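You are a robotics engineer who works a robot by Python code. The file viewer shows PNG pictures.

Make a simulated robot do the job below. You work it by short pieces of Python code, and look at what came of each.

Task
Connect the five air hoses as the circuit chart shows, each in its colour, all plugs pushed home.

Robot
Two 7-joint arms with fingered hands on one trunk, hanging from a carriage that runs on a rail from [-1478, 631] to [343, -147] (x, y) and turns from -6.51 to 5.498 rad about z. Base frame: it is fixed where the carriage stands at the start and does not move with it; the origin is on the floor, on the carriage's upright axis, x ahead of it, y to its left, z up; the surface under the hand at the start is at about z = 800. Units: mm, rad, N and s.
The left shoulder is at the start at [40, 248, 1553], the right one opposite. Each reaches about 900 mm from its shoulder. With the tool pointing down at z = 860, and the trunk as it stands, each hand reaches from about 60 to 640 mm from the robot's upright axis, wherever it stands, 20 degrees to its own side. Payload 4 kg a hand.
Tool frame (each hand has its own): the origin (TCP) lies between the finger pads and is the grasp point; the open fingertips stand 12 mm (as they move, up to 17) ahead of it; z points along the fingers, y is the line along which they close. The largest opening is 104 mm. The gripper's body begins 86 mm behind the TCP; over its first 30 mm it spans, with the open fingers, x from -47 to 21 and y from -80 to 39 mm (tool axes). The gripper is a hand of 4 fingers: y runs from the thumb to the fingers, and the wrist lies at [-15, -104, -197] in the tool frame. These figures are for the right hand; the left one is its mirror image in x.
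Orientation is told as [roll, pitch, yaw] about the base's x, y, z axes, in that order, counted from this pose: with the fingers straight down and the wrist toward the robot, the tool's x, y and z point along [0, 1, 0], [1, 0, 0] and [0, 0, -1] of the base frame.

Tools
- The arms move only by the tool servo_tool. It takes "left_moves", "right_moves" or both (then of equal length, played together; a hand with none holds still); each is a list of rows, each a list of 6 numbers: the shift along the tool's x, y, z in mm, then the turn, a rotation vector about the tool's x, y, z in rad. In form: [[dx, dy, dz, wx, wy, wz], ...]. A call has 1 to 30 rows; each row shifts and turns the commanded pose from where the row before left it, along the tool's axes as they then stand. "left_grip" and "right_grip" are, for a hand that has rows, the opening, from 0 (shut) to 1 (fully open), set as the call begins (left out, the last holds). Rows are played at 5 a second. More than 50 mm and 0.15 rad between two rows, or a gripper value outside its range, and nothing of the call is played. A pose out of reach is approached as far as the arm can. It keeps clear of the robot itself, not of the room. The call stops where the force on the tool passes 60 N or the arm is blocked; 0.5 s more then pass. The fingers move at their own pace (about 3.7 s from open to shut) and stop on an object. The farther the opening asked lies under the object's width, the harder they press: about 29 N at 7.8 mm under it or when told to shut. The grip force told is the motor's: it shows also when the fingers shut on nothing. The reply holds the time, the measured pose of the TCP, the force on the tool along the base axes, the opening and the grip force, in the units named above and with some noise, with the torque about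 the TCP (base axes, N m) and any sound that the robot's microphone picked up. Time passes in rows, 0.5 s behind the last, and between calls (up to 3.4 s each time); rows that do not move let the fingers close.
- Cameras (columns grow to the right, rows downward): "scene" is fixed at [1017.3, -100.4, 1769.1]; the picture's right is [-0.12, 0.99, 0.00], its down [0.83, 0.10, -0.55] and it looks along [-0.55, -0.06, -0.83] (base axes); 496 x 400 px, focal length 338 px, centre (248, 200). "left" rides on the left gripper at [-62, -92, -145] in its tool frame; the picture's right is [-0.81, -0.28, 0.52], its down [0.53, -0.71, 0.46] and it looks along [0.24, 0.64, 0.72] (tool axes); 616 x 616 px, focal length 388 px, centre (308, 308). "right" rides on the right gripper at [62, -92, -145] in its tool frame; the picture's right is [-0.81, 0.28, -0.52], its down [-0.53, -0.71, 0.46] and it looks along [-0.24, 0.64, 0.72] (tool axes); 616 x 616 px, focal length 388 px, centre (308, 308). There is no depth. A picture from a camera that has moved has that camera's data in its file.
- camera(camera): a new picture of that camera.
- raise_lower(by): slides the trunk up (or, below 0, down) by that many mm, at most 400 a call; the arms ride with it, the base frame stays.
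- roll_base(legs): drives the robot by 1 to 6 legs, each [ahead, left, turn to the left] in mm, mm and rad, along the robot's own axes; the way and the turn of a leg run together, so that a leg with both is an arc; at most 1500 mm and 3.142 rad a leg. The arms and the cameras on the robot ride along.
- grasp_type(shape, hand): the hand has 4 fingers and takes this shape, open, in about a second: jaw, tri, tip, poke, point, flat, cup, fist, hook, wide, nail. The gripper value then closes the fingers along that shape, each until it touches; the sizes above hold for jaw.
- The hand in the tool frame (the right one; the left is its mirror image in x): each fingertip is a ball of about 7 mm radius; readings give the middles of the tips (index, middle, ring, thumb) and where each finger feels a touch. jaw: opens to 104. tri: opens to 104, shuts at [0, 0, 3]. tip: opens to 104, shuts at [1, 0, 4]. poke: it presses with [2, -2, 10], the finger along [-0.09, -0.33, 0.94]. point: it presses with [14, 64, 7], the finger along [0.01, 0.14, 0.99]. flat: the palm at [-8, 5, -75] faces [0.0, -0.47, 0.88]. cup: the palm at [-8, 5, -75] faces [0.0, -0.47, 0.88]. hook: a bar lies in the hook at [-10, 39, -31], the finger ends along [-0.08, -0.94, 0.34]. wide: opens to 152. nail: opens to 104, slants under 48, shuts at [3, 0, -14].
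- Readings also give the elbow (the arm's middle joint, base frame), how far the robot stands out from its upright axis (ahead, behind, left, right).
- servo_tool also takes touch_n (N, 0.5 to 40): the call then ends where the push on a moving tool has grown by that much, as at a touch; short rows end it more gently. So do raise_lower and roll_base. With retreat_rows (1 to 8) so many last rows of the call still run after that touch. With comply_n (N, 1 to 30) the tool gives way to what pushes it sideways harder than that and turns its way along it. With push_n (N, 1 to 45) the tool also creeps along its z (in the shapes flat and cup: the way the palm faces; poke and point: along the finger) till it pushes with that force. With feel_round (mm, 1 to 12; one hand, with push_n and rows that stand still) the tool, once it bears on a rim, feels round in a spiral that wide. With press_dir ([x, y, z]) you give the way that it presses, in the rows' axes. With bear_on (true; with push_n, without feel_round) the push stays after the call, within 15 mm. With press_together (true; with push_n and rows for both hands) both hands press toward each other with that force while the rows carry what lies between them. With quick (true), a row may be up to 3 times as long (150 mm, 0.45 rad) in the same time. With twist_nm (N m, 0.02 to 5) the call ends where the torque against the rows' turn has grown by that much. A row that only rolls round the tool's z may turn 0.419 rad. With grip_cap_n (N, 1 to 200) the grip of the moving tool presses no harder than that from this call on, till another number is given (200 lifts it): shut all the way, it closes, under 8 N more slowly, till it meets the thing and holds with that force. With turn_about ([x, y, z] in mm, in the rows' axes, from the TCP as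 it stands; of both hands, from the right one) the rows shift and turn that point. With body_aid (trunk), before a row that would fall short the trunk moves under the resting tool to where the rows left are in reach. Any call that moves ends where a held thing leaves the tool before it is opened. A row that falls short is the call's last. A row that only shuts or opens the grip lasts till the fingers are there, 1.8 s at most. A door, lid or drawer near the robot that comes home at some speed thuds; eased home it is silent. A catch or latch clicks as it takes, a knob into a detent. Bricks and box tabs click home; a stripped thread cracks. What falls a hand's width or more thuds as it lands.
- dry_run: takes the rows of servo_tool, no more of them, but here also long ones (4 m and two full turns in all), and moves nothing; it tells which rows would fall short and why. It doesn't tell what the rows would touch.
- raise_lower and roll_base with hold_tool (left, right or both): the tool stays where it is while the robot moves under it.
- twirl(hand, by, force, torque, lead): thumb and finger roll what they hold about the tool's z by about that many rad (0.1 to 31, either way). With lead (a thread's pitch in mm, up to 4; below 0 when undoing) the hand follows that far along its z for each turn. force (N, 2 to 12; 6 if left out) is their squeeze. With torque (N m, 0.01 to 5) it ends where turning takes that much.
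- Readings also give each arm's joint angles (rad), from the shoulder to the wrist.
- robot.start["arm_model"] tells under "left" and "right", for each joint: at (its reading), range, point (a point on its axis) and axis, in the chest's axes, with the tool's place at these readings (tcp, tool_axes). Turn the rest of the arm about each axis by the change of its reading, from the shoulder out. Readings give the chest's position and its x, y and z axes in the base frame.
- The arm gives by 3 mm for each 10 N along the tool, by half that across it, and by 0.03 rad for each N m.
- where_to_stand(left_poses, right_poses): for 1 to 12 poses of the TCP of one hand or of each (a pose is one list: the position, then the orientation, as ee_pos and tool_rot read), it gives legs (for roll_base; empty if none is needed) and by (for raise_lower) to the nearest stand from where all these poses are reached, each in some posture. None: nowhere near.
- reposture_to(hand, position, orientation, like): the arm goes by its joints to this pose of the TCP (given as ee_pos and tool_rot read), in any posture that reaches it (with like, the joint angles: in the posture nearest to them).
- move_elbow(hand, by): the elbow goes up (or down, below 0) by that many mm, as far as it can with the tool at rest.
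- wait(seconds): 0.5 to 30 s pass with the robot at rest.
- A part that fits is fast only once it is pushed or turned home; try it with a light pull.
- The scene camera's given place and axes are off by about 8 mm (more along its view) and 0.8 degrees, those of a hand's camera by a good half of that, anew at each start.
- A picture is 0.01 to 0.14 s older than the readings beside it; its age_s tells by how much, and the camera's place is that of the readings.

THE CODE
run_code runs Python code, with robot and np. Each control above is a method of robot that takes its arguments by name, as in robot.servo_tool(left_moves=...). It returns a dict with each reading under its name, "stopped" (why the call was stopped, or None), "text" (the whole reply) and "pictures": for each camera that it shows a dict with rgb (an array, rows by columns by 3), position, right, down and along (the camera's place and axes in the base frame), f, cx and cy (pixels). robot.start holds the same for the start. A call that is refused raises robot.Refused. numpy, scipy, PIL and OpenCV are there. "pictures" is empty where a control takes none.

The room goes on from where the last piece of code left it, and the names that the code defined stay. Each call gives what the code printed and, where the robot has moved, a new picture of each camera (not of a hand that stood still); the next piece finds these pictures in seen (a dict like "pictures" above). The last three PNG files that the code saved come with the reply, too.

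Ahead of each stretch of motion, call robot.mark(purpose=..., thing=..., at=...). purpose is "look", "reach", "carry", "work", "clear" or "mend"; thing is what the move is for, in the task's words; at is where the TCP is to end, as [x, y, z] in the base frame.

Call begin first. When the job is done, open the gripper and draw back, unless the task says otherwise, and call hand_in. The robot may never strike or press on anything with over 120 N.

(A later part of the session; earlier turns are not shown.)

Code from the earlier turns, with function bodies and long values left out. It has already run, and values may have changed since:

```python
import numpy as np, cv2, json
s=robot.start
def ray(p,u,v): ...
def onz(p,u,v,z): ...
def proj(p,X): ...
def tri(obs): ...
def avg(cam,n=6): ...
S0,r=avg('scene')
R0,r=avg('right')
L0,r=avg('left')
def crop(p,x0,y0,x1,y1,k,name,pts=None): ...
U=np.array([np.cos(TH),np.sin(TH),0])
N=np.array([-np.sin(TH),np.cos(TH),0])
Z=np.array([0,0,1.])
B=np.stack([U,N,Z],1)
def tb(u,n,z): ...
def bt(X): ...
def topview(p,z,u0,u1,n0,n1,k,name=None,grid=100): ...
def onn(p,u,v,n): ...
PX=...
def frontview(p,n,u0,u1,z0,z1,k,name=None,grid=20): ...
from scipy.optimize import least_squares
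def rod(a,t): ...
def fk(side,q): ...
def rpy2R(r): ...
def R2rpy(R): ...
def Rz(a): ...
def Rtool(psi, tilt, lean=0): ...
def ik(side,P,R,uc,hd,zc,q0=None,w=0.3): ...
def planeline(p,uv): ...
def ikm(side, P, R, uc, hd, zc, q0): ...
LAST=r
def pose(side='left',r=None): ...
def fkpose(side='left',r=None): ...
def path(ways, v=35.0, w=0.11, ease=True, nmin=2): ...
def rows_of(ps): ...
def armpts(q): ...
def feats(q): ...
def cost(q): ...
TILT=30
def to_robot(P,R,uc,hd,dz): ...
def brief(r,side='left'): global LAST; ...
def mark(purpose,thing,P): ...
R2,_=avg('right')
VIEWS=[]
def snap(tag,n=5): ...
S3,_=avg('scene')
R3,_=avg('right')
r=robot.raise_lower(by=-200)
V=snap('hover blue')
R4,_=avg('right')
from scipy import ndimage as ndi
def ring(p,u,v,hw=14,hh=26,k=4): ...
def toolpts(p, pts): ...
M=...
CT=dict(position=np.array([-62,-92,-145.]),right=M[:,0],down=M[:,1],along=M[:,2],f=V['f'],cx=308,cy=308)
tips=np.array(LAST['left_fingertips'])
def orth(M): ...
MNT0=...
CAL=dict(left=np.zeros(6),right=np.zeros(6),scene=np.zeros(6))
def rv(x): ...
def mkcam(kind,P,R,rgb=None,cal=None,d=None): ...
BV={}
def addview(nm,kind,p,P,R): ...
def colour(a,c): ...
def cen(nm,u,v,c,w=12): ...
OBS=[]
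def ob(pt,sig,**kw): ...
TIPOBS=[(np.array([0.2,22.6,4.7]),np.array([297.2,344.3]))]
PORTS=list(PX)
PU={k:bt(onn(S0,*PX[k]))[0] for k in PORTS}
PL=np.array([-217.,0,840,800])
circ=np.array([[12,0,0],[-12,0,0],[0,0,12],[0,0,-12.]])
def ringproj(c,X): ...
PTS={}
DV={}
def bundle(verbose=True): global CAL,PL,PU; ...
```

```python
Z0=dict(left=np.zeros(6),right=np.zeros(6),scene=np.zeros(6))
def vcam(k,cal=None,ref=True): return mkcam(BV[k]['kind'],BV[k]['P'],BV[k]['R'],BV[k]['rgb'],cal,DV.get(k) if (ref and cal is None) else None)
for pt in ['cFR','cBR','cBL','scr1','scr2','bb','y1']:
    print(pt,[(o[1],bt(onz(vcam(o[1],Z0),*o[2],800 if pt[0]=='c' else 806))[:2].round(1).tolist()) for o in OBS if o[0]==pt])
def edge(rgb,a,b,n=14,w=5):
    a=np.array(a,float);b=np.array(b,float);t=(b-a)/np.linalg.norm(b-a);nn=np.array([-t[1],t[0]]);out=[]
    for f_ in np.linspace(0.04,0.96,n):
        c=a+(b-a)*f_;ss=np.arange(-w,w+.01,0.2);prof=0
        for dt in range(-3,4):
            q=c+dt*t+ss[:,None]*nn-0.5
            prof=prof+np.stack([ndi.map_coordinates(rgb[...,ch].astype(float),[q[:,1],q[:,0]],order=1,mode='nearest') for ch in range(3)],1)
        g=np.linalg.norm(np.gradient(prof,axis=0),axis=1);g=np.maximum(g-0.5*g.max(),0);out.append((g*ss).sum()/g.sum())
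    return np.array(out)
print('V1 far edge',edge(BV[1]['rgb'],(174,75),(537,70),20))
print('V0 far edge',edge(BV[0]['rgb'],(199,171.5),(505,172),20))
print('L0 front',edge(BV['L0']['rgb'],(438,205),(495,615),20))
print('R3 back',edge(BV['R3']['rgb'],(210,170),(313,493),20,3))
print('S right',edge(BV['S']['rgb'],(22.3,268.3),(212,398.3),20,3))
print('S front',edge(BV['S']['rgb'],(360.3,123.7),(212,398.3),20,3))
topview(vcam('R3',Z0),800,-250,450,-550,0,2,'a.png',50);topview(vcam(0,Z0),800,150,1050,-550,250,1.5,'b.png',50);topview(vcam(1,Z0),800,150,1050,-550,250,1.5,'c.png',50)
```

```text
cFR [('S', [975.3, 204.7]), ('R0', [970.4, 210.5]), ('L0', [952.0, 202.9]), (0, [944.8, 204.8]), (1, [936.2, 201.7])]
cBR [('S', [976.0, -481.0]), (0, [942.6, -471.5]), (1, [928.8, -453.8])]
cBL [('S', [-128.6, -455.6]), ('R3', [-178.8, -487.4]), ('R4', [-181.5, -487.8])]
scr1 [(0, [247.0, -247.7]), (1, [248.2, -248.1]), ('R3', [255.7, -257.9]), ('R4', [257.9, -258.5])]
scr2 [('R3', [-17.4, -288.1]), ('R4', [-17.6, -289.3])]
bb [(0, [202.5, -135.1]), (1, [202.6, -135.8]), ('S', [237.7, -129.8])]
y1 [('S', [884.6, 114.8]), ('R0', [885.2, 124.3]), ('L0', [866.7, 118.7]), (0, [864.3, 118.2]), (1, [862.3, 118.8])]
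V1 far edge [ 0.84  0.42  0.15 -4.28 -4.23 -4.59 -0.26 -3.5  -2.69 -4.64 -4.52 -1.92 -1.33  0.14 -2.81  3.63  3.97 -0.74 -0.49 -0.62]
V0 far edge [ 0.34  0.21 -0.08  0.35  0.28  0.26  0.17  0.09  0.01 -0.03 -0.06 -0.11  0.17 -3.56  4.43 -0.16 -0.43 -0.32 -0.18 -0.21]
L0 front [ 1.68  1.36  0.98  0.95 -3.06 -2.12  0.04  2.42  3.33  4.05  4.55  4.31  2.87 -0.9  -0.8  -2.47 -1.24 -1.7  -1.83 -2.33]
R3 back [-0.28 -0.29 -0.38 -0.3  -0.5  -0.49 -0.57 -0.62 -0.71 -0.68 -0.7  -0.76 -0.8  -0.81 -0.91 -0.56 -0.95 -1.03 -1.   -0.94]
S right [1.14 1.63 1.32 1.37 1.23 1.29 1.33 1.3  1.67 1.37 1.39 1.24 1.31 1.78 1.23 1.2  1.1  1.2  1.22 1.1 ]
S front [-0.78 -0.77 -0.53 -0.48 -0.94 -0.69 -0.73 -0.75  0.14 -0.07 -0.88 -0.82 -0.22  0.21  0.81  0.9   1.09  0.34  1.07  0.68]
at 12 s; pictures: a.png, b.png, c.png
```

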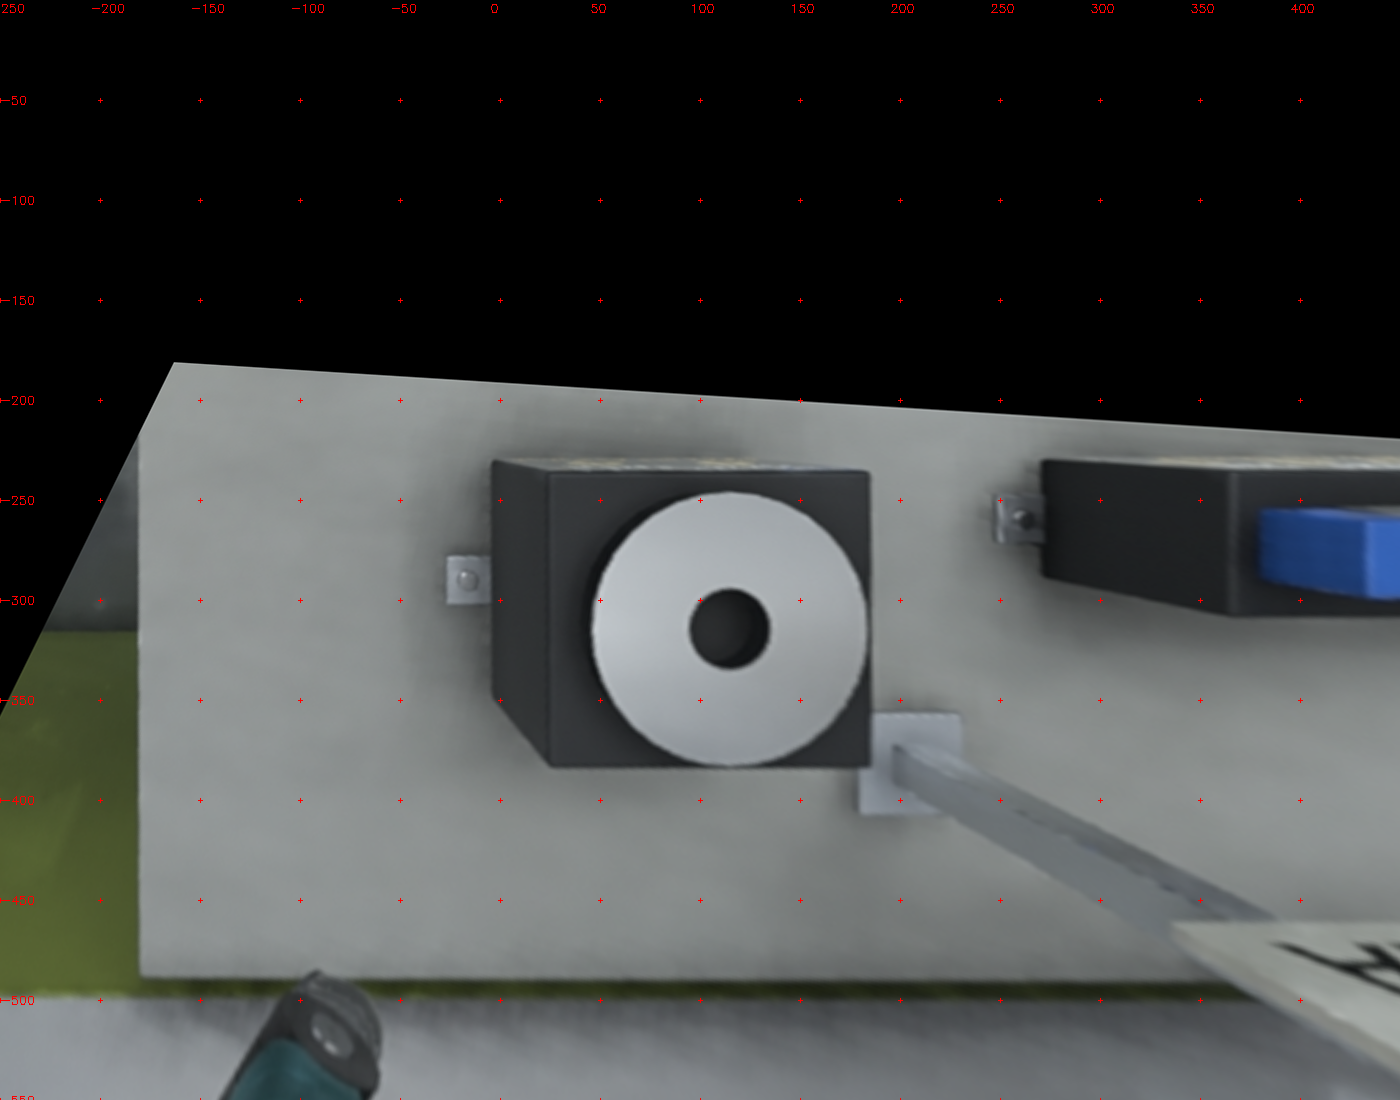

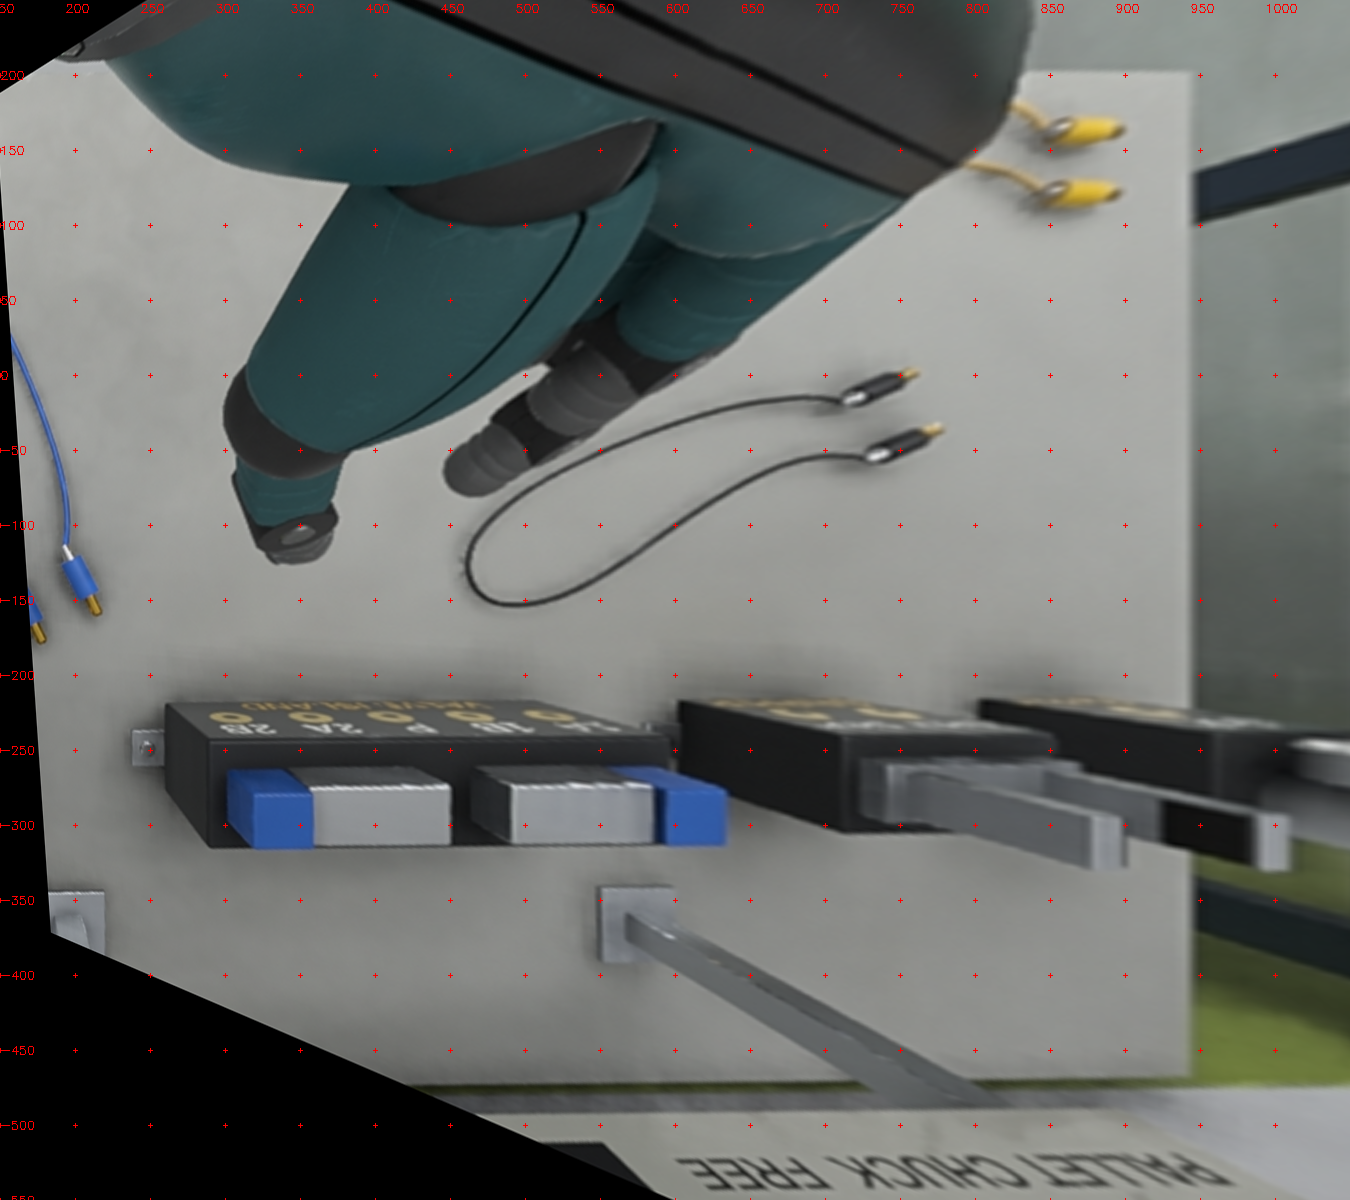

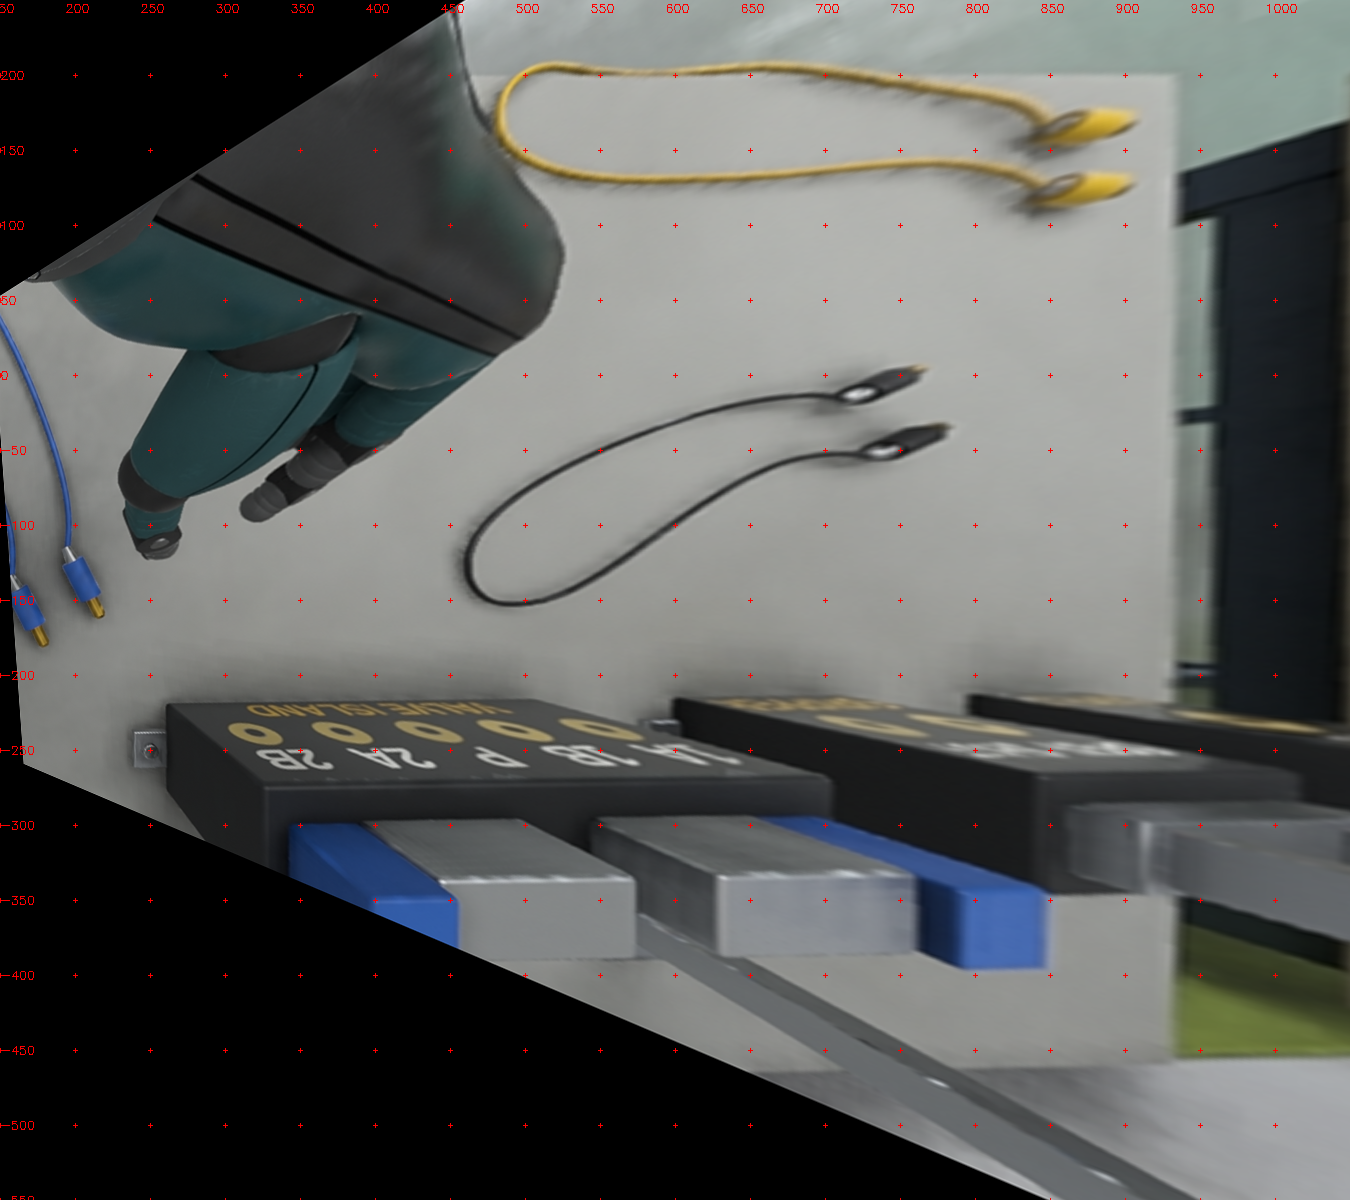

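```python
OBS=[o for o in OBS if not(o[1]=='S' and o[0] in('cFR','cBR','cFL'))]
ob('cFR',1.0,S=(211.2,399));ob('cBR',1.0,S=(21.6,269.3));ob('cFL',1.0,S=(361,124))
ZPRI=(800,4.)
def bundle(verbose=True):
    global CAL,PU,PL
    free=sorted({o[0] for o in OBS if o[0] not in PORTS});vs=[k for k in BV if k!='S' and any(o[1]==k for o in OBS)]
    for k in free:
        if k not in PTS:
            oo=[(mkcam(BV[o[1]]['kind'],BV[o[1]]['P'],BV[o[1]]['R']),*o[2]) for o in OBS if o[0]==k]
            PTS[k]=tri(oo)[0] if len(oo)>1 else onz(*oo[0],800)
    x0=np.r_[CAL['left'],CAL['right'],CAL['scene'],PL,[PU[k] for k in PORTS],np.ravel([PTS[k] for k in free]),np.ravel([DV.get(k,np.zeros(6)) for k in vs])]
    def un(x):
        cal=dict(left=x[:6],right=x[6:12],scene=x[12:18]);pl=x[18:22];pu=dict(zip(PORTS,x[22:32]));i=32+3*len(free)
        return cal,pl,pu,dict(zip(free,x[32:i].reshape(-1,3))),dict(zip(vs,x[i:].reshape(-1,6)))
    def f(x):
        cal,pl,pu,pts,dv=un(x);cams={k:mkcam(BV[k]['kind'],BV[k]['P'],BV[k]['R'],None,cal,dv.get(k)) for k in vs+['S']}
        res=[]
        for pt,v,uv,sg in OBS:
            if pt in pu: res.append((ringproj(cams[v],tb(pu[pt],pl[0]+pl[1]/1000*(pu[pt]-400),pl[2]))-uv)/sg)
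            else: res.append((proj(cams[v],pts[pt])-uv)/sg)
        ct=mkcam('left',np.zeros(3),np.eye(3),None,cal)
        for X,uv in TIPOBS: res.append((proj(ct,X)-uv)/1.0)
        res+= [cal['left']/[3,3,3,6,6,6],cal['right']/[3,3,3,6,6,6],cal['scene']/[9,9,9,14,14,14],[(pts[k][2]-pl[3])/0.5 for k in free if k in('cFR','cBR','cBL','cFL')],[(pts[k][2]-pl[3]-8)/1 for k in ('bb','y1','y2')]]
        res.append([(pl[3]-ZPRI[0])/ZPRI[1],pl[1]/1.5,(pts['cFR']-pts['cBR'])@U,(pts['cFL']-pts['cBL'])@U,(pts['cFR']-pts['cFL'])@N,(pts['cBR']-pts['cBL'])@N,pts['scr1'][2]-pts['scr2'][2]])
        res+=[d/[.6,.6,.6,1.5,1.5,1.5] for d in dv.values()]
        return np.concatenate(res)
    x=x0.copy()
    for it in range(6):
        r0=f(x);J=np.stack([(f(x+np.eye(len(x))[i]*1e-3)-r0)/1e-3 for i in range(len(x))],1)
        w=np.ones(len(r0));w[:2*len(OBS)]=1/np.sqrt(1+(r0[:2*len(OBS)]/2)**2) if it else 1
        H=J.T@(J*w[:,None]);dx=-np.linalg.solve(H,J.T@(w*r0));x=x+dx
        if it and np.abs(dx).max()<0.1: break
    CAL,PL,PU,pts,dv=un(x);PTS.update(pts);DV.update(dv);r0=f(x)
    sd=np.sqrt(np.diag(np.linalg.inv(H)))
    print('chi2',round(r0@r0,1),len(r0)-len(x),'cal',CAL,'sd left',sd[:6]);print('plane',PL,sd[18:22]);print({k:round(float(v),1) for k,v in PU.items()})
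    if verbose:
        for k in free: print(k,bt(PTS[k]))
    for i,oo in enumerate(OBS):
        e=r0[2*i:2*i+2]
        if np.abs(e).max()>2: print('res',oo[:2],e*oo[3])
bundle()
c=vcam(1)
zb=PTS['bb'][2]
for uv in [(323.5,529),(340.5,522.5),(382,502),(405,491.5)]: print(bt(onz(c,*uv,zb)))
def width(c,a,b,X):
    d1=ray(c,*a)[1];d2=ray(c,*b)[1];return np.arccos(d1@d2)*np.linalg.norm(X-c['position'])
print(width(c,(335,509),(346.5,536.3),PTS['bb']),width(c,(381,494),(387,508),PTS['bb']))
```

```text
chi2 64.6 90 cal {'left': array([ 1.02, -1.93, -1.02,  2.93,  8.14,  1.12]), 'right': array([  2.5 ,  -6.48,   1.77, -10.32,  -2.86,   0.16]), 'scene': array([ 4.64, -5.96, -2.84, 22.97, 15.6 , -4.89])} sd left [0.77 1.   1.33 1.73 1.96 1.75]
plane [-220.57    1.02  842.4   797.66] [0.82 1.06 1.61 1.88]
{'OUT': 846.8, 'OPEN': 687.5, 'SHUT': 633.4, 'A1': 480.6, 'B1': 432.7, 'P': 384.4, 'A2': 336.1, 'B2': 287.8, 'LOCK': 80.2, 'FREE': 25.0}
bb [ 201.35 -137.01  805.28]
cBL [-187.1  -478.26  797.69]
cBR [ 954.28 -478.21  797.48]
cFL [-186.99  200.43  797.62]
cFR [954.22 200.34 797.44]
chk [  52.18 -280.67  903.33]
scr1 [ 246.32 -250.87  804.96]
scr2 [ -24.3  -280.47  805.14]
y1 [864.95 113.27 806.66]
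y2 [867.6  154.35 806.49]
res ('cBR', 0) [-2.27 -0.35]
res ('cBR', 1) [ 2.58 -1.02]
[ 191.69 -115.91  805.28]
[ 195.46 -125.29  805.28]
[ 207.42 -149.04  805.28]
[ 213.87 -162.75  805.28]
14.722070597253031 7.660598106237171
at 12 s; pictures: none, as the robot has not moved
```

```python
GP=np.array([0.3,-0.4,4.0])   # pinch point in the tool frame
def tcp_for(X,R,g=None): return np.asarray(X,float)-R@(GP if g is None else g)
def move(ways,v=35.,w=0.11,ease=True,nmin=2,check=True,right=None,**kw):
    ps=path([pose()]+ways,v,w,ease,nmin);a=dict(left_moves=rows_of(ps))
    if right is not None:
        pr=path([pose('right')]+right,nmin=len(ps)-1)
        if len(pr)>len(ps): ps=path([pose()]+ways,v,w,ease,len(pr)-1)
        a=dict(left_moves=rows_of(ps),right_moves=rows_of(pr))
    if check:
        d=robot.dry_run(**a)
        if 'every row is in reach' not in d['text'] or check=='only':
            print(len(ps)-1,'rows:',d['text'].split('left fingertips')[0])
            if check=='only': return None
            raise RuntimeError('not in reach')
    r=robot.servo_tool(**a,**kw);brief(r);return r
def snap(tag,n=4):
    p,_=avg('left',n);p['tag']=tag;p['r']={k:v for k,v in LAST.items() if k!='pictures'};VIEWS.append(p);i=len(VIEWS)-1
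    addview(i,'left',p,*pose());print('view',i,tag);return vcam(i)
Rg=Rtool(25.4,TILT);Xg=tb(201.0,-136.2,805.3)
mark('reach','blue hose plug',tcp_for(Xg,Rg))
r=move([(tcp_for(Xg+[0,0,20],Rg),Rg)],v=25,left_grip=0.25);print(r['left_fingertips'])
c=snap('pre-grasp blue b')
crop(c,240,330,420,510,6,'a.png',proj(c,[PTS['bb'],tb(213.87,-162.75,805.3),tb(191.69,-115.91,805.3)]))
```

```text
t 14.1 stop None | tcp [ 201.63 -133.96  829.8 ] fk [ 200.39 -131.83  829.61] F [ 0.54  0.77 -0.7 ] open 25.4 gf 0.0 q [-0.648, 0.288, -0.689, 2.056, -0.993, -1.63, 2.651] chest [ -60.06    1.1  1352.7 ]
    left joints allow a turn about the tool's z of [3.142, -1.047]
[[0.2, 20.0, 4.1], [8.9, -4.3, -47.7], [24.8, -7.7, -55.3], [0.1, -20.5, 2.6]]
view 2 pre-grasp blue b
at 14 s; pictures: scene, left, a.png
```

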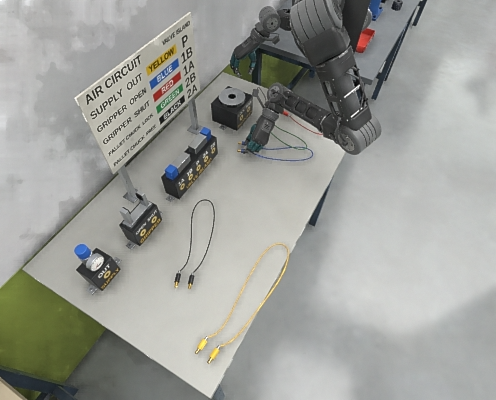

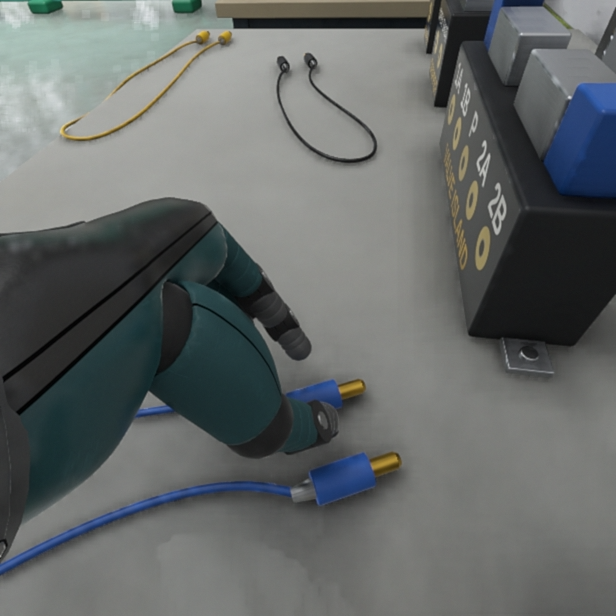

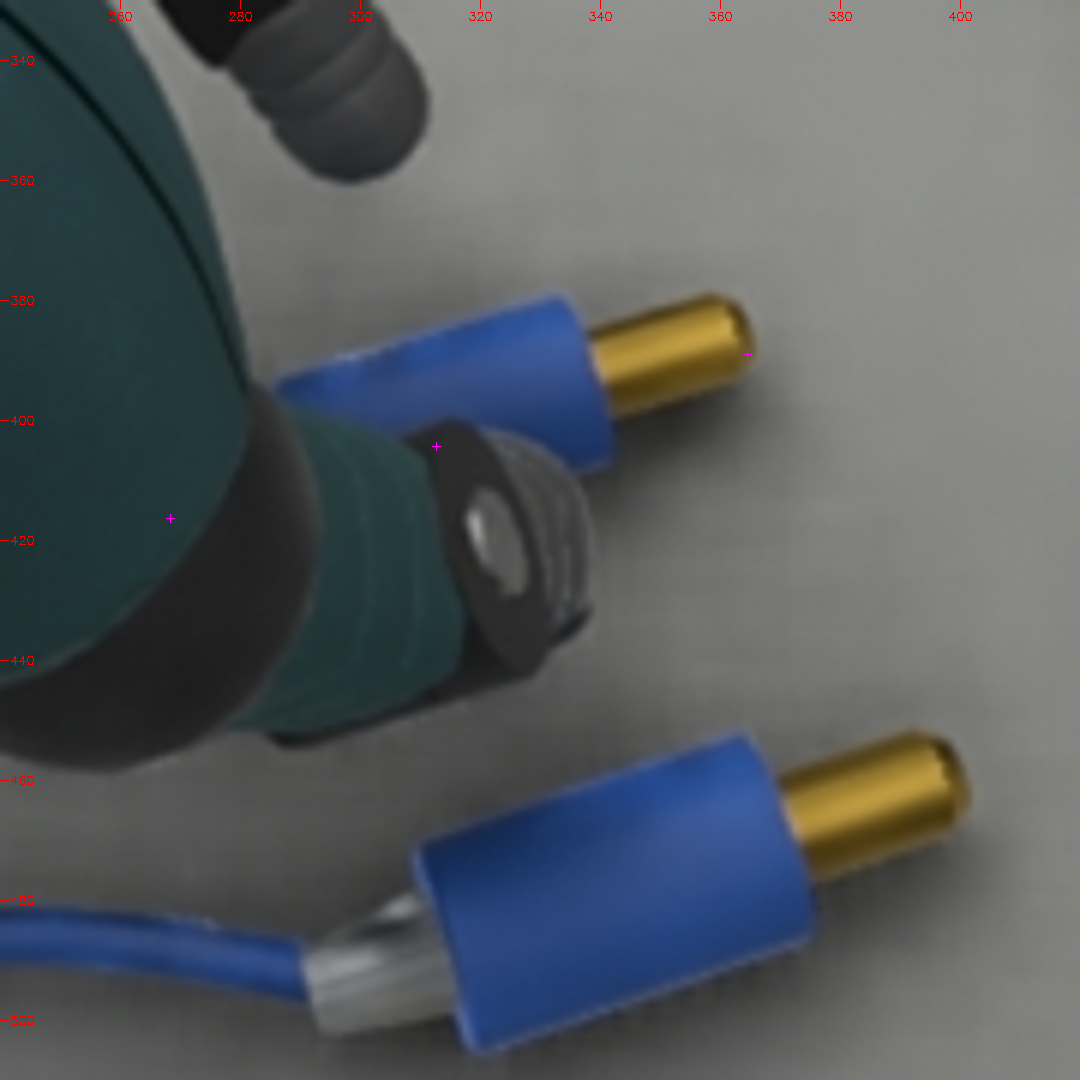

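```python
def port(k): return tb(PU[k],PL[0]+PL[1]/1000*(PU[k]-400),PL[2])
def addrings(i,names,sig=0.3):
    c=vcam(i)
    for k in names:
        if (port(k)-c['position'])@c['along']<50: continue
        uv=ringproj(c,port(k))
        if not(22<uv[0]<594 and 36<uv[1]<580): continue
        o=ring(c,*uv,hw=20,hh=34)
        if o is not None and o[2]>0.98 and o[1][0]>2 and np.linalg.norm(o[0]-uv)<7:
            OBS.append((k,i,o[0],sig));print(k,o[0],o[0]-uv,o[1])
addrings(2,PORTS)
ob('bbn',0.5,V0=(373.3,556.5),V1=(405,491.5),V2=(365,385.3))
ob('ban',0.5,V0=(395.7,605.3),V1=(448,568.5),V2=(401,459.3))
ob('scr1',0.8,V2=(529.5,352))
ob('y1',0.5,V2=cen(2,225,37,'yellow',9));ob('y2',0.5,V2=cen(2,203,37,'yellow',9))
TIPOBS.append((np.array([0.2,20,4.1]),np.array([298.6,347.7])))
bundle()
c=vcam(2);print(DV[2],proj(c,[PTS['bb'],PTS['bbn']]))
P,R=pose();print(B.T@R,B.T@Rg)
```

```text
B1 [457.16 133.66] [ 0.64 -2.22] [ 3.2  16.97]
P [463.69 163.15] [ 0.63 -2.65] [ 3.97 18.17]
A2 [472.03 200.32] [ 0.75 -2.97] [ 4.95 19.86]
B2 [482.69 248.19] [ 0.76 -3.7 ] [ 6.62 22.12]
chi2 77.2 112 cal {'left': array([ 1.29, -2.18, -0.87,  4.34,  7.64,  0.15]), 'right': array([ 2.89, -6.55,  0.34, -9.84, -3.07,  0.24]), 'scene': array([ 4.29, -5.37, -2.08, 22.85, 15.27, -4.84])} sd left [0.68 0.93 1.26 1.43 1.79 1.56]
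plane [-220.12    1.11  843.63  799.05] [0.63 1.05 1.4  1.62]
{'OUT': 846.7, 'OPEN': 687.4, 'SHUT': 633.3, 'A1': 480.5, 'B1': 432.5, 'P': 384.3, 'A2': 336.1, 'B2': 287.9, 'LOCK': 80.9, 'FREE': 25.6}
ban [ 177.54 -180.62  807.34]
bb [ 201.74 -136.96  806.61]
bbn [ 214.06 -162.35  806.82]
cBL [-186.56 -477.76  799.09]
cBR [ 954.28 -477.65  798.9 ]
cFL [-186.44  200.71  799.01]
cFR [954.17 200.63 798.82]
chk [  52.6  -280.2   904.88]
scr1 [ 246.64 -250.19  806.92]
scr2 [ -24.   -279.89  807.08]
y1 [864.78 113.41 808.12]
y2 [867.47 154.49 807.81]
res ('cBR', 0) [-2.06 -0.19]
res ('cBR', 1) [ 2.71 -0.83]
[-0.69  0.54 -0.49  0.4  -0.06  0.39] [[313.56 400.36]
 [365.03 385.2 ]]
[[-0.37  0.9   0.22]
 [ 0.78  0.43 -0.46]
 [-0.51  0.   -0.86]] [[-0.37  0.9   0.21]
 [ 0.78  0.43 -0.45]
 [-0.5   0.   -0.87]]
at 14 s; pictures: none, as the robot has not moved
```

```python
Xg=tb(201.9,-136.6,803.5)
mark('reach','blue hose plug',tcp_for(Xg,Rg))
r=move([(tcp_for(Xg,Rg),Rg)],v=4,touch_n=2.5);print(r['text'])
```

```text
t 16.0 stop stopped in row 7 (left hand): the force on the tool changed by as much as was asked; the commanded pose now lies on the row's line, as far along as the tool got | tcp [ 200.87 -134.72  812.9 ] fk [ 199.83 -132.67  812.36] F [-0.2 -0.3  0.2] open 25.3 gf 0.0 q [-0.634, 0.274, -0.679, 2.002, -0.979, -1.602, 2.667] chest [ -60.11    0.96 1352.6 ]
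    left_touch [None, None, None, [5.9, -22.4, 12.2]]
    left joints allow a turn about the tool's z of [3.142, -1.047]
    stopped in row 7 (left hand) the force on the tool changed by as much as was asked; the commanded pose now lies on the row's line, as far along as the tool got
t: 16.0
left_ee_pos: [131.8, -202.8, 812.9]
left_tool_rot: [-0.518, 0.0, 0.037]
left_contact_force: [-0.3, -0.2, 0.2]
left_wrist_torque: [0.02, 0.01, 0.0]
left_opening: 25.3
left_grasp_force: 0.0
left_shape: tip
left_fingertips: [[0.2, 20.0, 4.1], [8.9, -4.3, -47.7], [24.8, -7.7, -55.3], [0.1, -20.5, 2.6]]
left_touch: [-, -, -, [5.9, -22.4, 12.2]]
left_joint angles: [-0.634, 0.274, -0.679, 2.002, -0.979, -1.602, 2.667]
left_elbow: [269.5, 132.1, 1082.2]
right_ee_pos: [-211.6, -248.5, 909.4]
right_tool_rot: [-0.001, 0.001, -1.129]
right_contact_force: [-0.1, -0.8, 0.6]
right_wrist_torque: [-0.01, -0.01, -0.01]
right_opening: 31.9
right_grasp_force: 0.1
right_shape: jaw
right_fingertips: [[6.2, 22.5, 3.5], [-11.0, 23.5, 3.7], [-27.8, 23.0, 0.1], [-0.2, -24.6, 3.9]]
right_joint angles: [-0.668, 0.293, -0.248, 2.426, 0.145, -1.068, -0.129]
right_elbow: [-378.9, 173.1, 1090.4]
left joints allow a turn about the tool's z of: [3.142, -1.047]
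trunk travel left (down, up): [-475.0, 288.0]
robot x, y, heading: [-52.5, 20.1, -1.629]
stands out: [347.0, 208.0, 390.0, 402.0]
chest position: [-54.9, 24.5, 1352.6]
chest axes: [[-0.0587, -0.9983, 0.0], [0.9983, -0.0587, 0.0], [0.0, 0.0, 1.0]]
stopped in row 7 (left hand): the force on the tool changed by as much as was asked; the commanded pose now lies on the row's line, as far along as the tool got
at 16 s; pictures: scene, left
```

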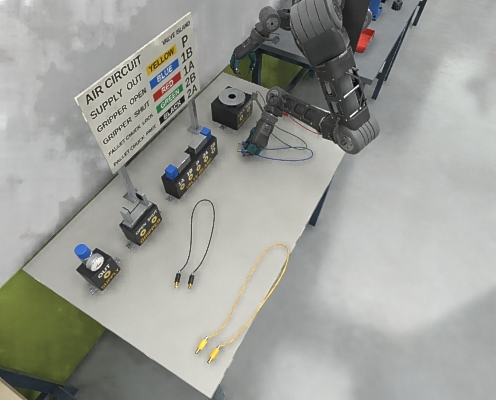

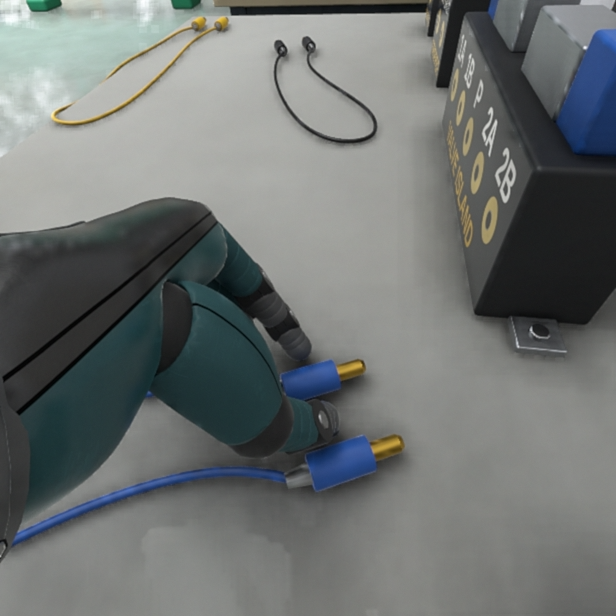

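```python
c=snap('touch blue b');ZPRI=(799.5,0.5)
mark('reach','blue hose plug',pose()[0])
r=robot.servo_tool(left_moves=[[0]*6],left_grip=0.0);brief(r);print(r['left_fingertips'])
c=snap('gripped blue b')
crop(c,250,320,390,450,7,'a.png')
```

```text
view 3 touch blue b
t 17.5 stop None | tcp [ 200.87 -134.72  812.8 ] fk [ 199.49 -133.14  812.73] F [-0.39 -0.6  -0.5 ] open 9.1 gf 13.5 q [-0.634, 0.272, -0.679, 2.002, -0.981, -1.602, 2.667] chest [ -60.11    0.96 1352.6 ]
    left_mean force [-0.21, 0.08, 0.71]
    left_touch [[-0.4, 6.4, 3.8], None, None, [0.3, -7.3, 4.0]]
    right_mean force [-0.02, 0.05, 0.3]
    left joints allow a turn about the tool's z of [3.142, -1.047]
[[-2.5, 11.4, 4.1], [9.2, -3.2, -53.1], [24.7, -7.3, -61.0], [-0.7, -11.8, 2.3]]
view 4 gripped blue b
at 18 s; pictures: scene, left, a.png
```

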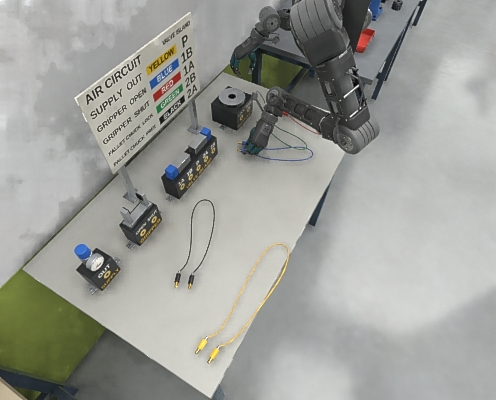

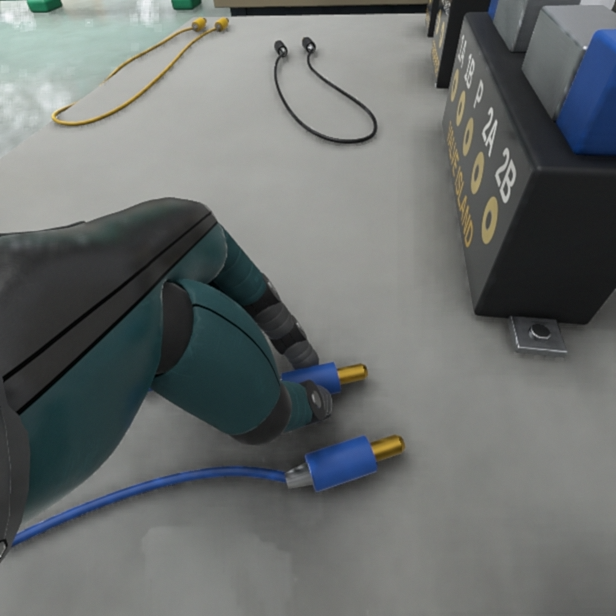

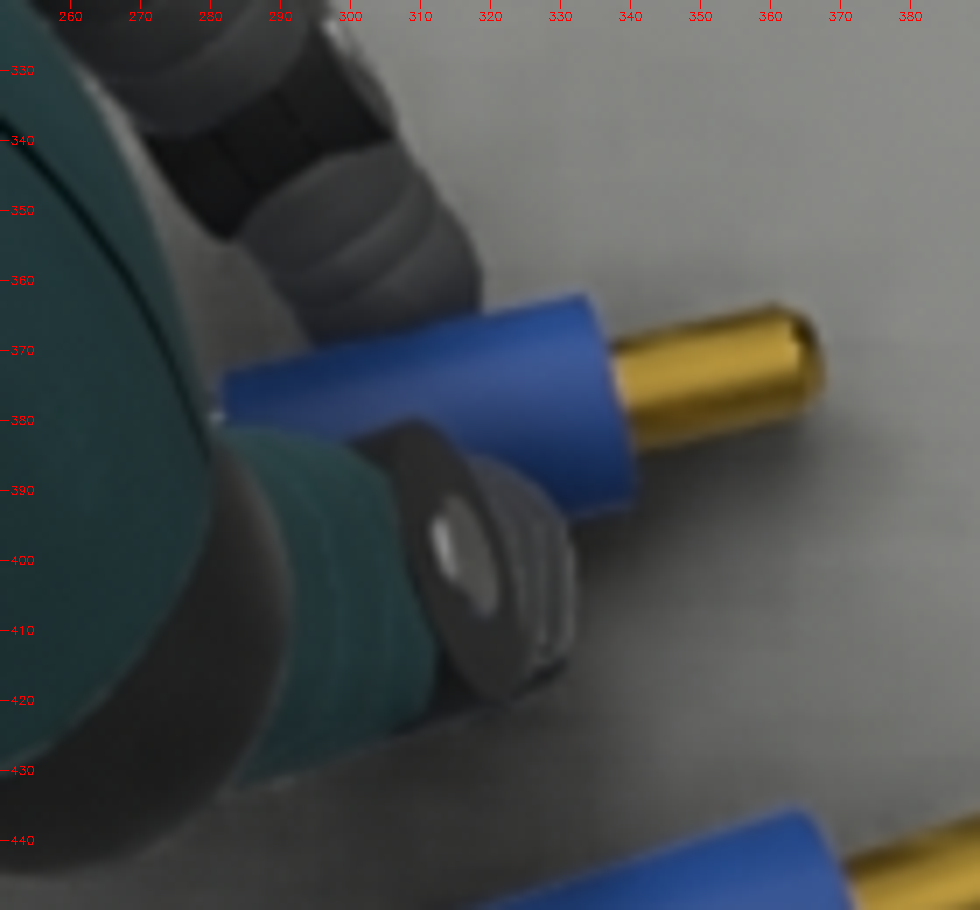

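```python
DIM=dict(R=7.5,L=13.,r=3.8,l=15.)
def axis_of(psi,pit): 
    psi,pit=np.radians([psi,pit]);return tb(np.sin(psi)*np.cos(pit),-np.cos(psi)*np.cos(pit),np.sin(pit))
def ang_of(a):
    a=bt(a);return np.degrees(np.arctan2(a[0],-a[1])),np.degrees(np.arcsin(a[2]/np.linalg.norm(a)))
def outline(c,X,a,D,held):
    vdir=X-c['position'];e1=np.cross(a,vdir);e1/=np.linalg.norm(e1)
    if e1@c['down']>0: e1=-e1
    e2=np.cross(a,e1)
    if e2@vdir>0: e2=-e2
    pts=[]
    for t in np.linspace(-D['L']+2,D['L']-1.5,10):
        pts.append((X+a*t+e1*D['R'],e1,0))
        if not held or t>D['L']-3: pts.append((X+a*t-e1*D['R'],-e1,0))
    for t in np.linspace(D['L']+2.5,D['L']+D['l']-3,7):
        for sg in(1,-1): pts.append((X+a*t+sg*e1*D['r'],sg*e1,1))
    for sg in(-1,0,1): pts.append((X+a*(D['L']+D['l'])+sg*e1*1.2,a,1))
    for an in(-60,-48,48,60):
        an=np.radians(an);w_=(e1*np.sin(an)+e2*np.cos(an))*D['R']
        pts.append((X+a*D['L']+w_,a,0))
        if not held: pts.append((X-a*D['L']+w_,-a,0))
    Q=np.array([p[0] for p in pts]);q=proj(c,Q);nn=proj(c,Q+0.5*np.array([p[1] for p in pts]))-q
    return q,nn/np.linalg.norm(nn,axis=1)[:,None],np.array([p[2] for p in pts])
def feat(rgb,col):
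    a=rgb.astype(np.float32);g=colour(a,'yellow')/(a.mean(2)+25)
    f0=-np.log(a.mean(2)+10) if col=='black' else colour(a,col)/(a.mean(2)+25)
    return f0,g
def fitplug(c,col,model,x0,sig,held,name=None,D=None,ws=(7,4,2.5,2)):
    F=feat(c['rgb'],col);x=np.array(x0,float);x0=x.copy()
    def ol(x):
        m=model(x);return outline(c,m[0],m[1],m[2] if len(m)>2 else (D or DIM),held)
    for w in ws:
        q,nn,kind=ol(x);ss=np.arange(-w,w+.01,0.2);tg=[];wt=[]
        for i in range(len(q)):
            pp=q[i]+ss[:,None]*nn[i]-0.5;pr=ndi.map_coordinates(F[kind[i]],[pp[:,1],pp[:,0]],order=1,mode='nearest')
            g=-ndi.gaussian_filter1d(pr,3,order=1,mode='nearest');j=np.argmax(g);tg.append(q[i]+ss[j]*nn[i]);wt.append(1. if(0<j<len(ss)-1 and g[j]>0.008) else 0.)
        tg=np.array(tg);wt=np.array(wt)
        o=least_squares(lambda y:np.r_[wt*np.sum((ol(y)[0]-tg)*nn,1)/0.4,(y-x0)/sig],x,loss='soft_l1',x_scale='jac');x=o.x
    q,nn,kind=ol(x);e=np.sum((q-tg)*nn,1)[wt>0]
    print('fit',x,'med err',np.median(np.abs(e)).round(2),'n',len(e),'/',len(q))
    if name:
        m=q.mean(0).astype(int);crop(c,max(0,m[0]-65),max(0,m[1]-45),min(616,m[0]+75),min(616,m[1]+45),5,name,q)
    return x
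addrings(3,PORTS);bundle(False)
for i in (1,2,3):
    x=fitplug(vcam(i),'blue',lambda x:(tb(x[0],x[1],799.5+x[3]),axis_of(x[2],0),dict(R=x[3],L=x[4],r=x[5],l=x[6])),[165.5,-155,25,7.5,13,3.8,15] if i>1 else [201.7,-137,25,7.5,13,3.8,15],np.array([5,5,5,1,1,1,1]),False,'a.png')
x=fitplug(vcam(4),'blue',lambda x:(tb(x[0],x[1],807),axis_of(x[2],0)),[201.7,-137,20],np.array([5,5,9]),True,'b.png')
P,R=pose();tp=np.array(LAST['left_fingertips']);print([bt(P+R@t) for t in (tp[0],tp[3],[-0.4,6.4,3.8],[0.3,-7.3,4.0])],ang_of(R@[-.866,0,.5]))
Ri=Rtool(6,TILT)
move([(P+[0,0,35],R),(tb(450,-90,870),Rtool(15,TILT)),(tb(687,-170,852),Ri),(tb(687,-208,852),Ri)],check='only')
```

```text
A1 [454.91  85.08] [-0.99 -0.35] [ 2.86 17.16]
B1 [460.85 107.97] [-0.95 -0.64] [ 3.42 18.33]
P [468.11 136.57] [-1.01 -0.81] [ 4.18 19.6 ]
A2 [477.41 173.  ] [-1.01 -0.87] [ 5.27 21.54]
B2 [489.59 220.16] [-1.01 -1.5 ] [ 7.13 23.86]
chi2 79.8 122 cal {'left': array([ 1.37, -2.24, -0.71,  5.02,  7.53,  0.41]), 'right': array([ 3.11, -6.63,  0.2 , -9.62, -2.96,  0.15]), 'scene': array([ 4.11, -5.38, -2.26, 22.95, 15.4 , -4.84])} sd left [0.54 0.7  0.97 1.28 1.7  1.44]
plane [-219.88    1.13  843.91  799.49] [0.58 1.05 0.8  0.48]
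{'OUT': 846.5, 'OPEN': 687.2, 'SHUT': 633.1, 'A1': 480.3, 'B1': 432.4, 'P': 384.2, 'A2': 336.0, 'B2': 288.0, 'LOCK': 81.0, 'FREE': 25.6}
res ('cBR', 0) [-2.07 -0.23]
res ('cBR', 1) [ 2.75 -0.88]
fit [ 201.95 -136.49   26.77    7.15   13.12    3.48   15.22] med err 0.06 n 45 / 45
fit [ 165.78 -154.8    26.47    7.21   13.07    3.54   15.19] med err 0.16 n 45 / 45
fit [ 165.91 -154.85   26.32    7.22   13.04    3.59   15.21] med err 0.19 n 45 / 45
fit [ 201.5  -136.66   21.77] med err 0.38 n 32 / 32
[array([ 212.98, -133.66,  810.5 ]), array([ 190.95, -141.34,  811.12]), array([ 207.61, -134.01,  809.71]), array([ 195.01, -139.39,  809.16])] (np.float64(25.25089306572222), np.float64(-0.3215133500162072))
19 rows: every row is in reach
at 18 s; pictures: scene, a.png, b.png
```

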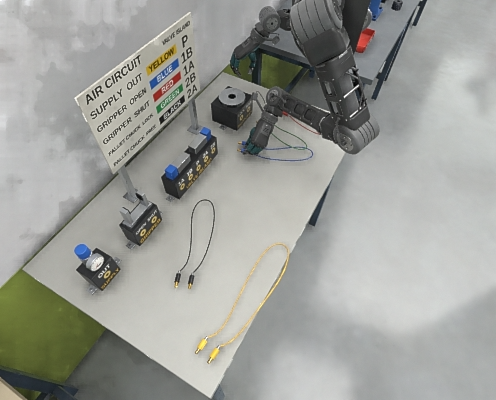

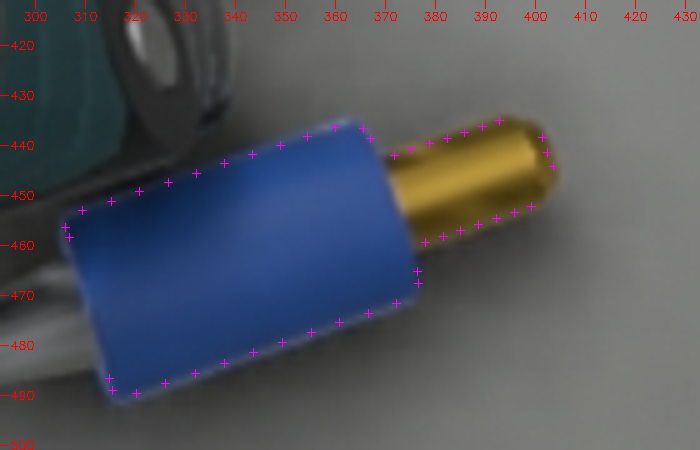

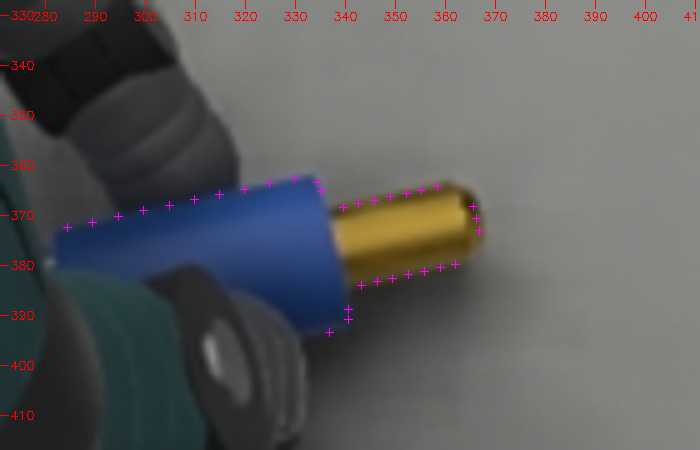

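```python
DIM=dict(R=7.2,L=13.07,r=3.55,l=15.2)
x=fitplug(vcam(4),'blue',lambda x:(tb(x[0],x[1],807),axis_of(x[2],0)),[201.7,-137,20],np.array([5,5,9]),True)
P,R=pose();H=dict(X=R.T@(tb(x[0],x[1],807)-P),a=R.T@axis_of(x[2],0));print(H)
def Rins(H,lean=0):
    R=Rtool(0,TILT,lean);a=R@H['a'];ax=np.cross(a,-N)
    return rv(ax/max(1e-9,np.linalg.norm(ax))*np.arccos(np.clip(-a@N,-1,1)))@R
def inspose(Xp,gap,H,D=None):
    D=D or DIM;R=Rins(H);return Xp+N*(gap+D['L']+D['l'])-R@H['X'],R
Pi,Ri=inspose(port('OPEN'),8,H)
mark('carry','blue hose plug to gripper OPEN',Pi)
r=move([(P+tb(0,5,35),R),(tb(430,-50,880),Rtool(15,TILT)),(tb(665,-70,865),Ri),(Pi+N*40,Ri),(Pi,Ri)],v=38);print(r['left_fingertips'])
c=snap('pre OPEN')
def inhand(c,col,H,name='a.png',D=None,k=None):
    # change of the held plug: shift along / across it, pitch about the pinch line, yaw
    P,R=pose();X0=P+R@H['X'];a0=R@H['a'];ps,pt=ang_of(a0)
    mod=lambda x:(X0+a0*x[0]+Z*x[1],axis_of(ps+x[3],pt+x[2]))
    x=fitplug(c,col,mod,[0,0,0,0],np.array([3,2,15,2.]),True,None,D)
    X,a=mod(x);D=D or DIM;tip=X+a*(D['L']+D['l']);print('plug psi,pitch',np.round(ang_of(a),1),'tip',bt(tip))
    q=outline(c,X,a,D,True)[0]
    if k:
        th=np.linspace(0,2*np.pi,13)[:-1];q=np.vstack([q,proj(c,port(k)+12*(np.outer(np.cos(th),U)+np.outer(np.sin(th),Z))),proj(c,port(k)),proj(c,tip+N*((port(k)-tip)@N))]);print('port',bt(port(k)),'tip-port',bt(tip-port(k)))
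    if name: crop(c,265,315,435,430,6,name,q)
    return dict(X=R.T@(X-P),a=R.T@a)
H2=inhand(c,'blue',H,k='OPEN')
```

```text
fit [ 201.76 -136.47   21.35] med err 0.2 n 32 / 32
{'X': array([1.17, 0.05, 6.01]), 'a': array([-0.87, -0.07,  0.49])}
t 22.4 stop None | tcp [ 688.25 -180.55  847.  ] fk [ 686.83 -179.24  846.74] F [ 0.8  -0.09 -0.6 ] open 7.3 gf 29.3 q [-0.463, 0.84, 0.185, 1.522, 0.204, -0.611, 1.766] chest [ -60.11    0.96 1353.3 ]
    left_touch [[0.2, 7.4, 5.0], None, None, [0.1, -7.1, 2.5]]
    left joints allow a turn about the tool's z of [2.094, -2.618]
[[-1.1, 11.3, 4.4], [8.8, -1.5, -59.3], [26.3, -3.4, -65.9], [-0.1, -11.4, 1.9]]
view 5 pre OPEN
fit [ 0.1  -0.52  2.22  4.41] med err 0.19 n 32 / 32
plug psi,pitch [4.7 2.5] tip [ 690.75 -210.77  841.94]
port [ 687.24 -219.56  843.91] tip-port [ 3.51  8.79 -1.96]
at 22 s; pictures: scene, left, a.png
```

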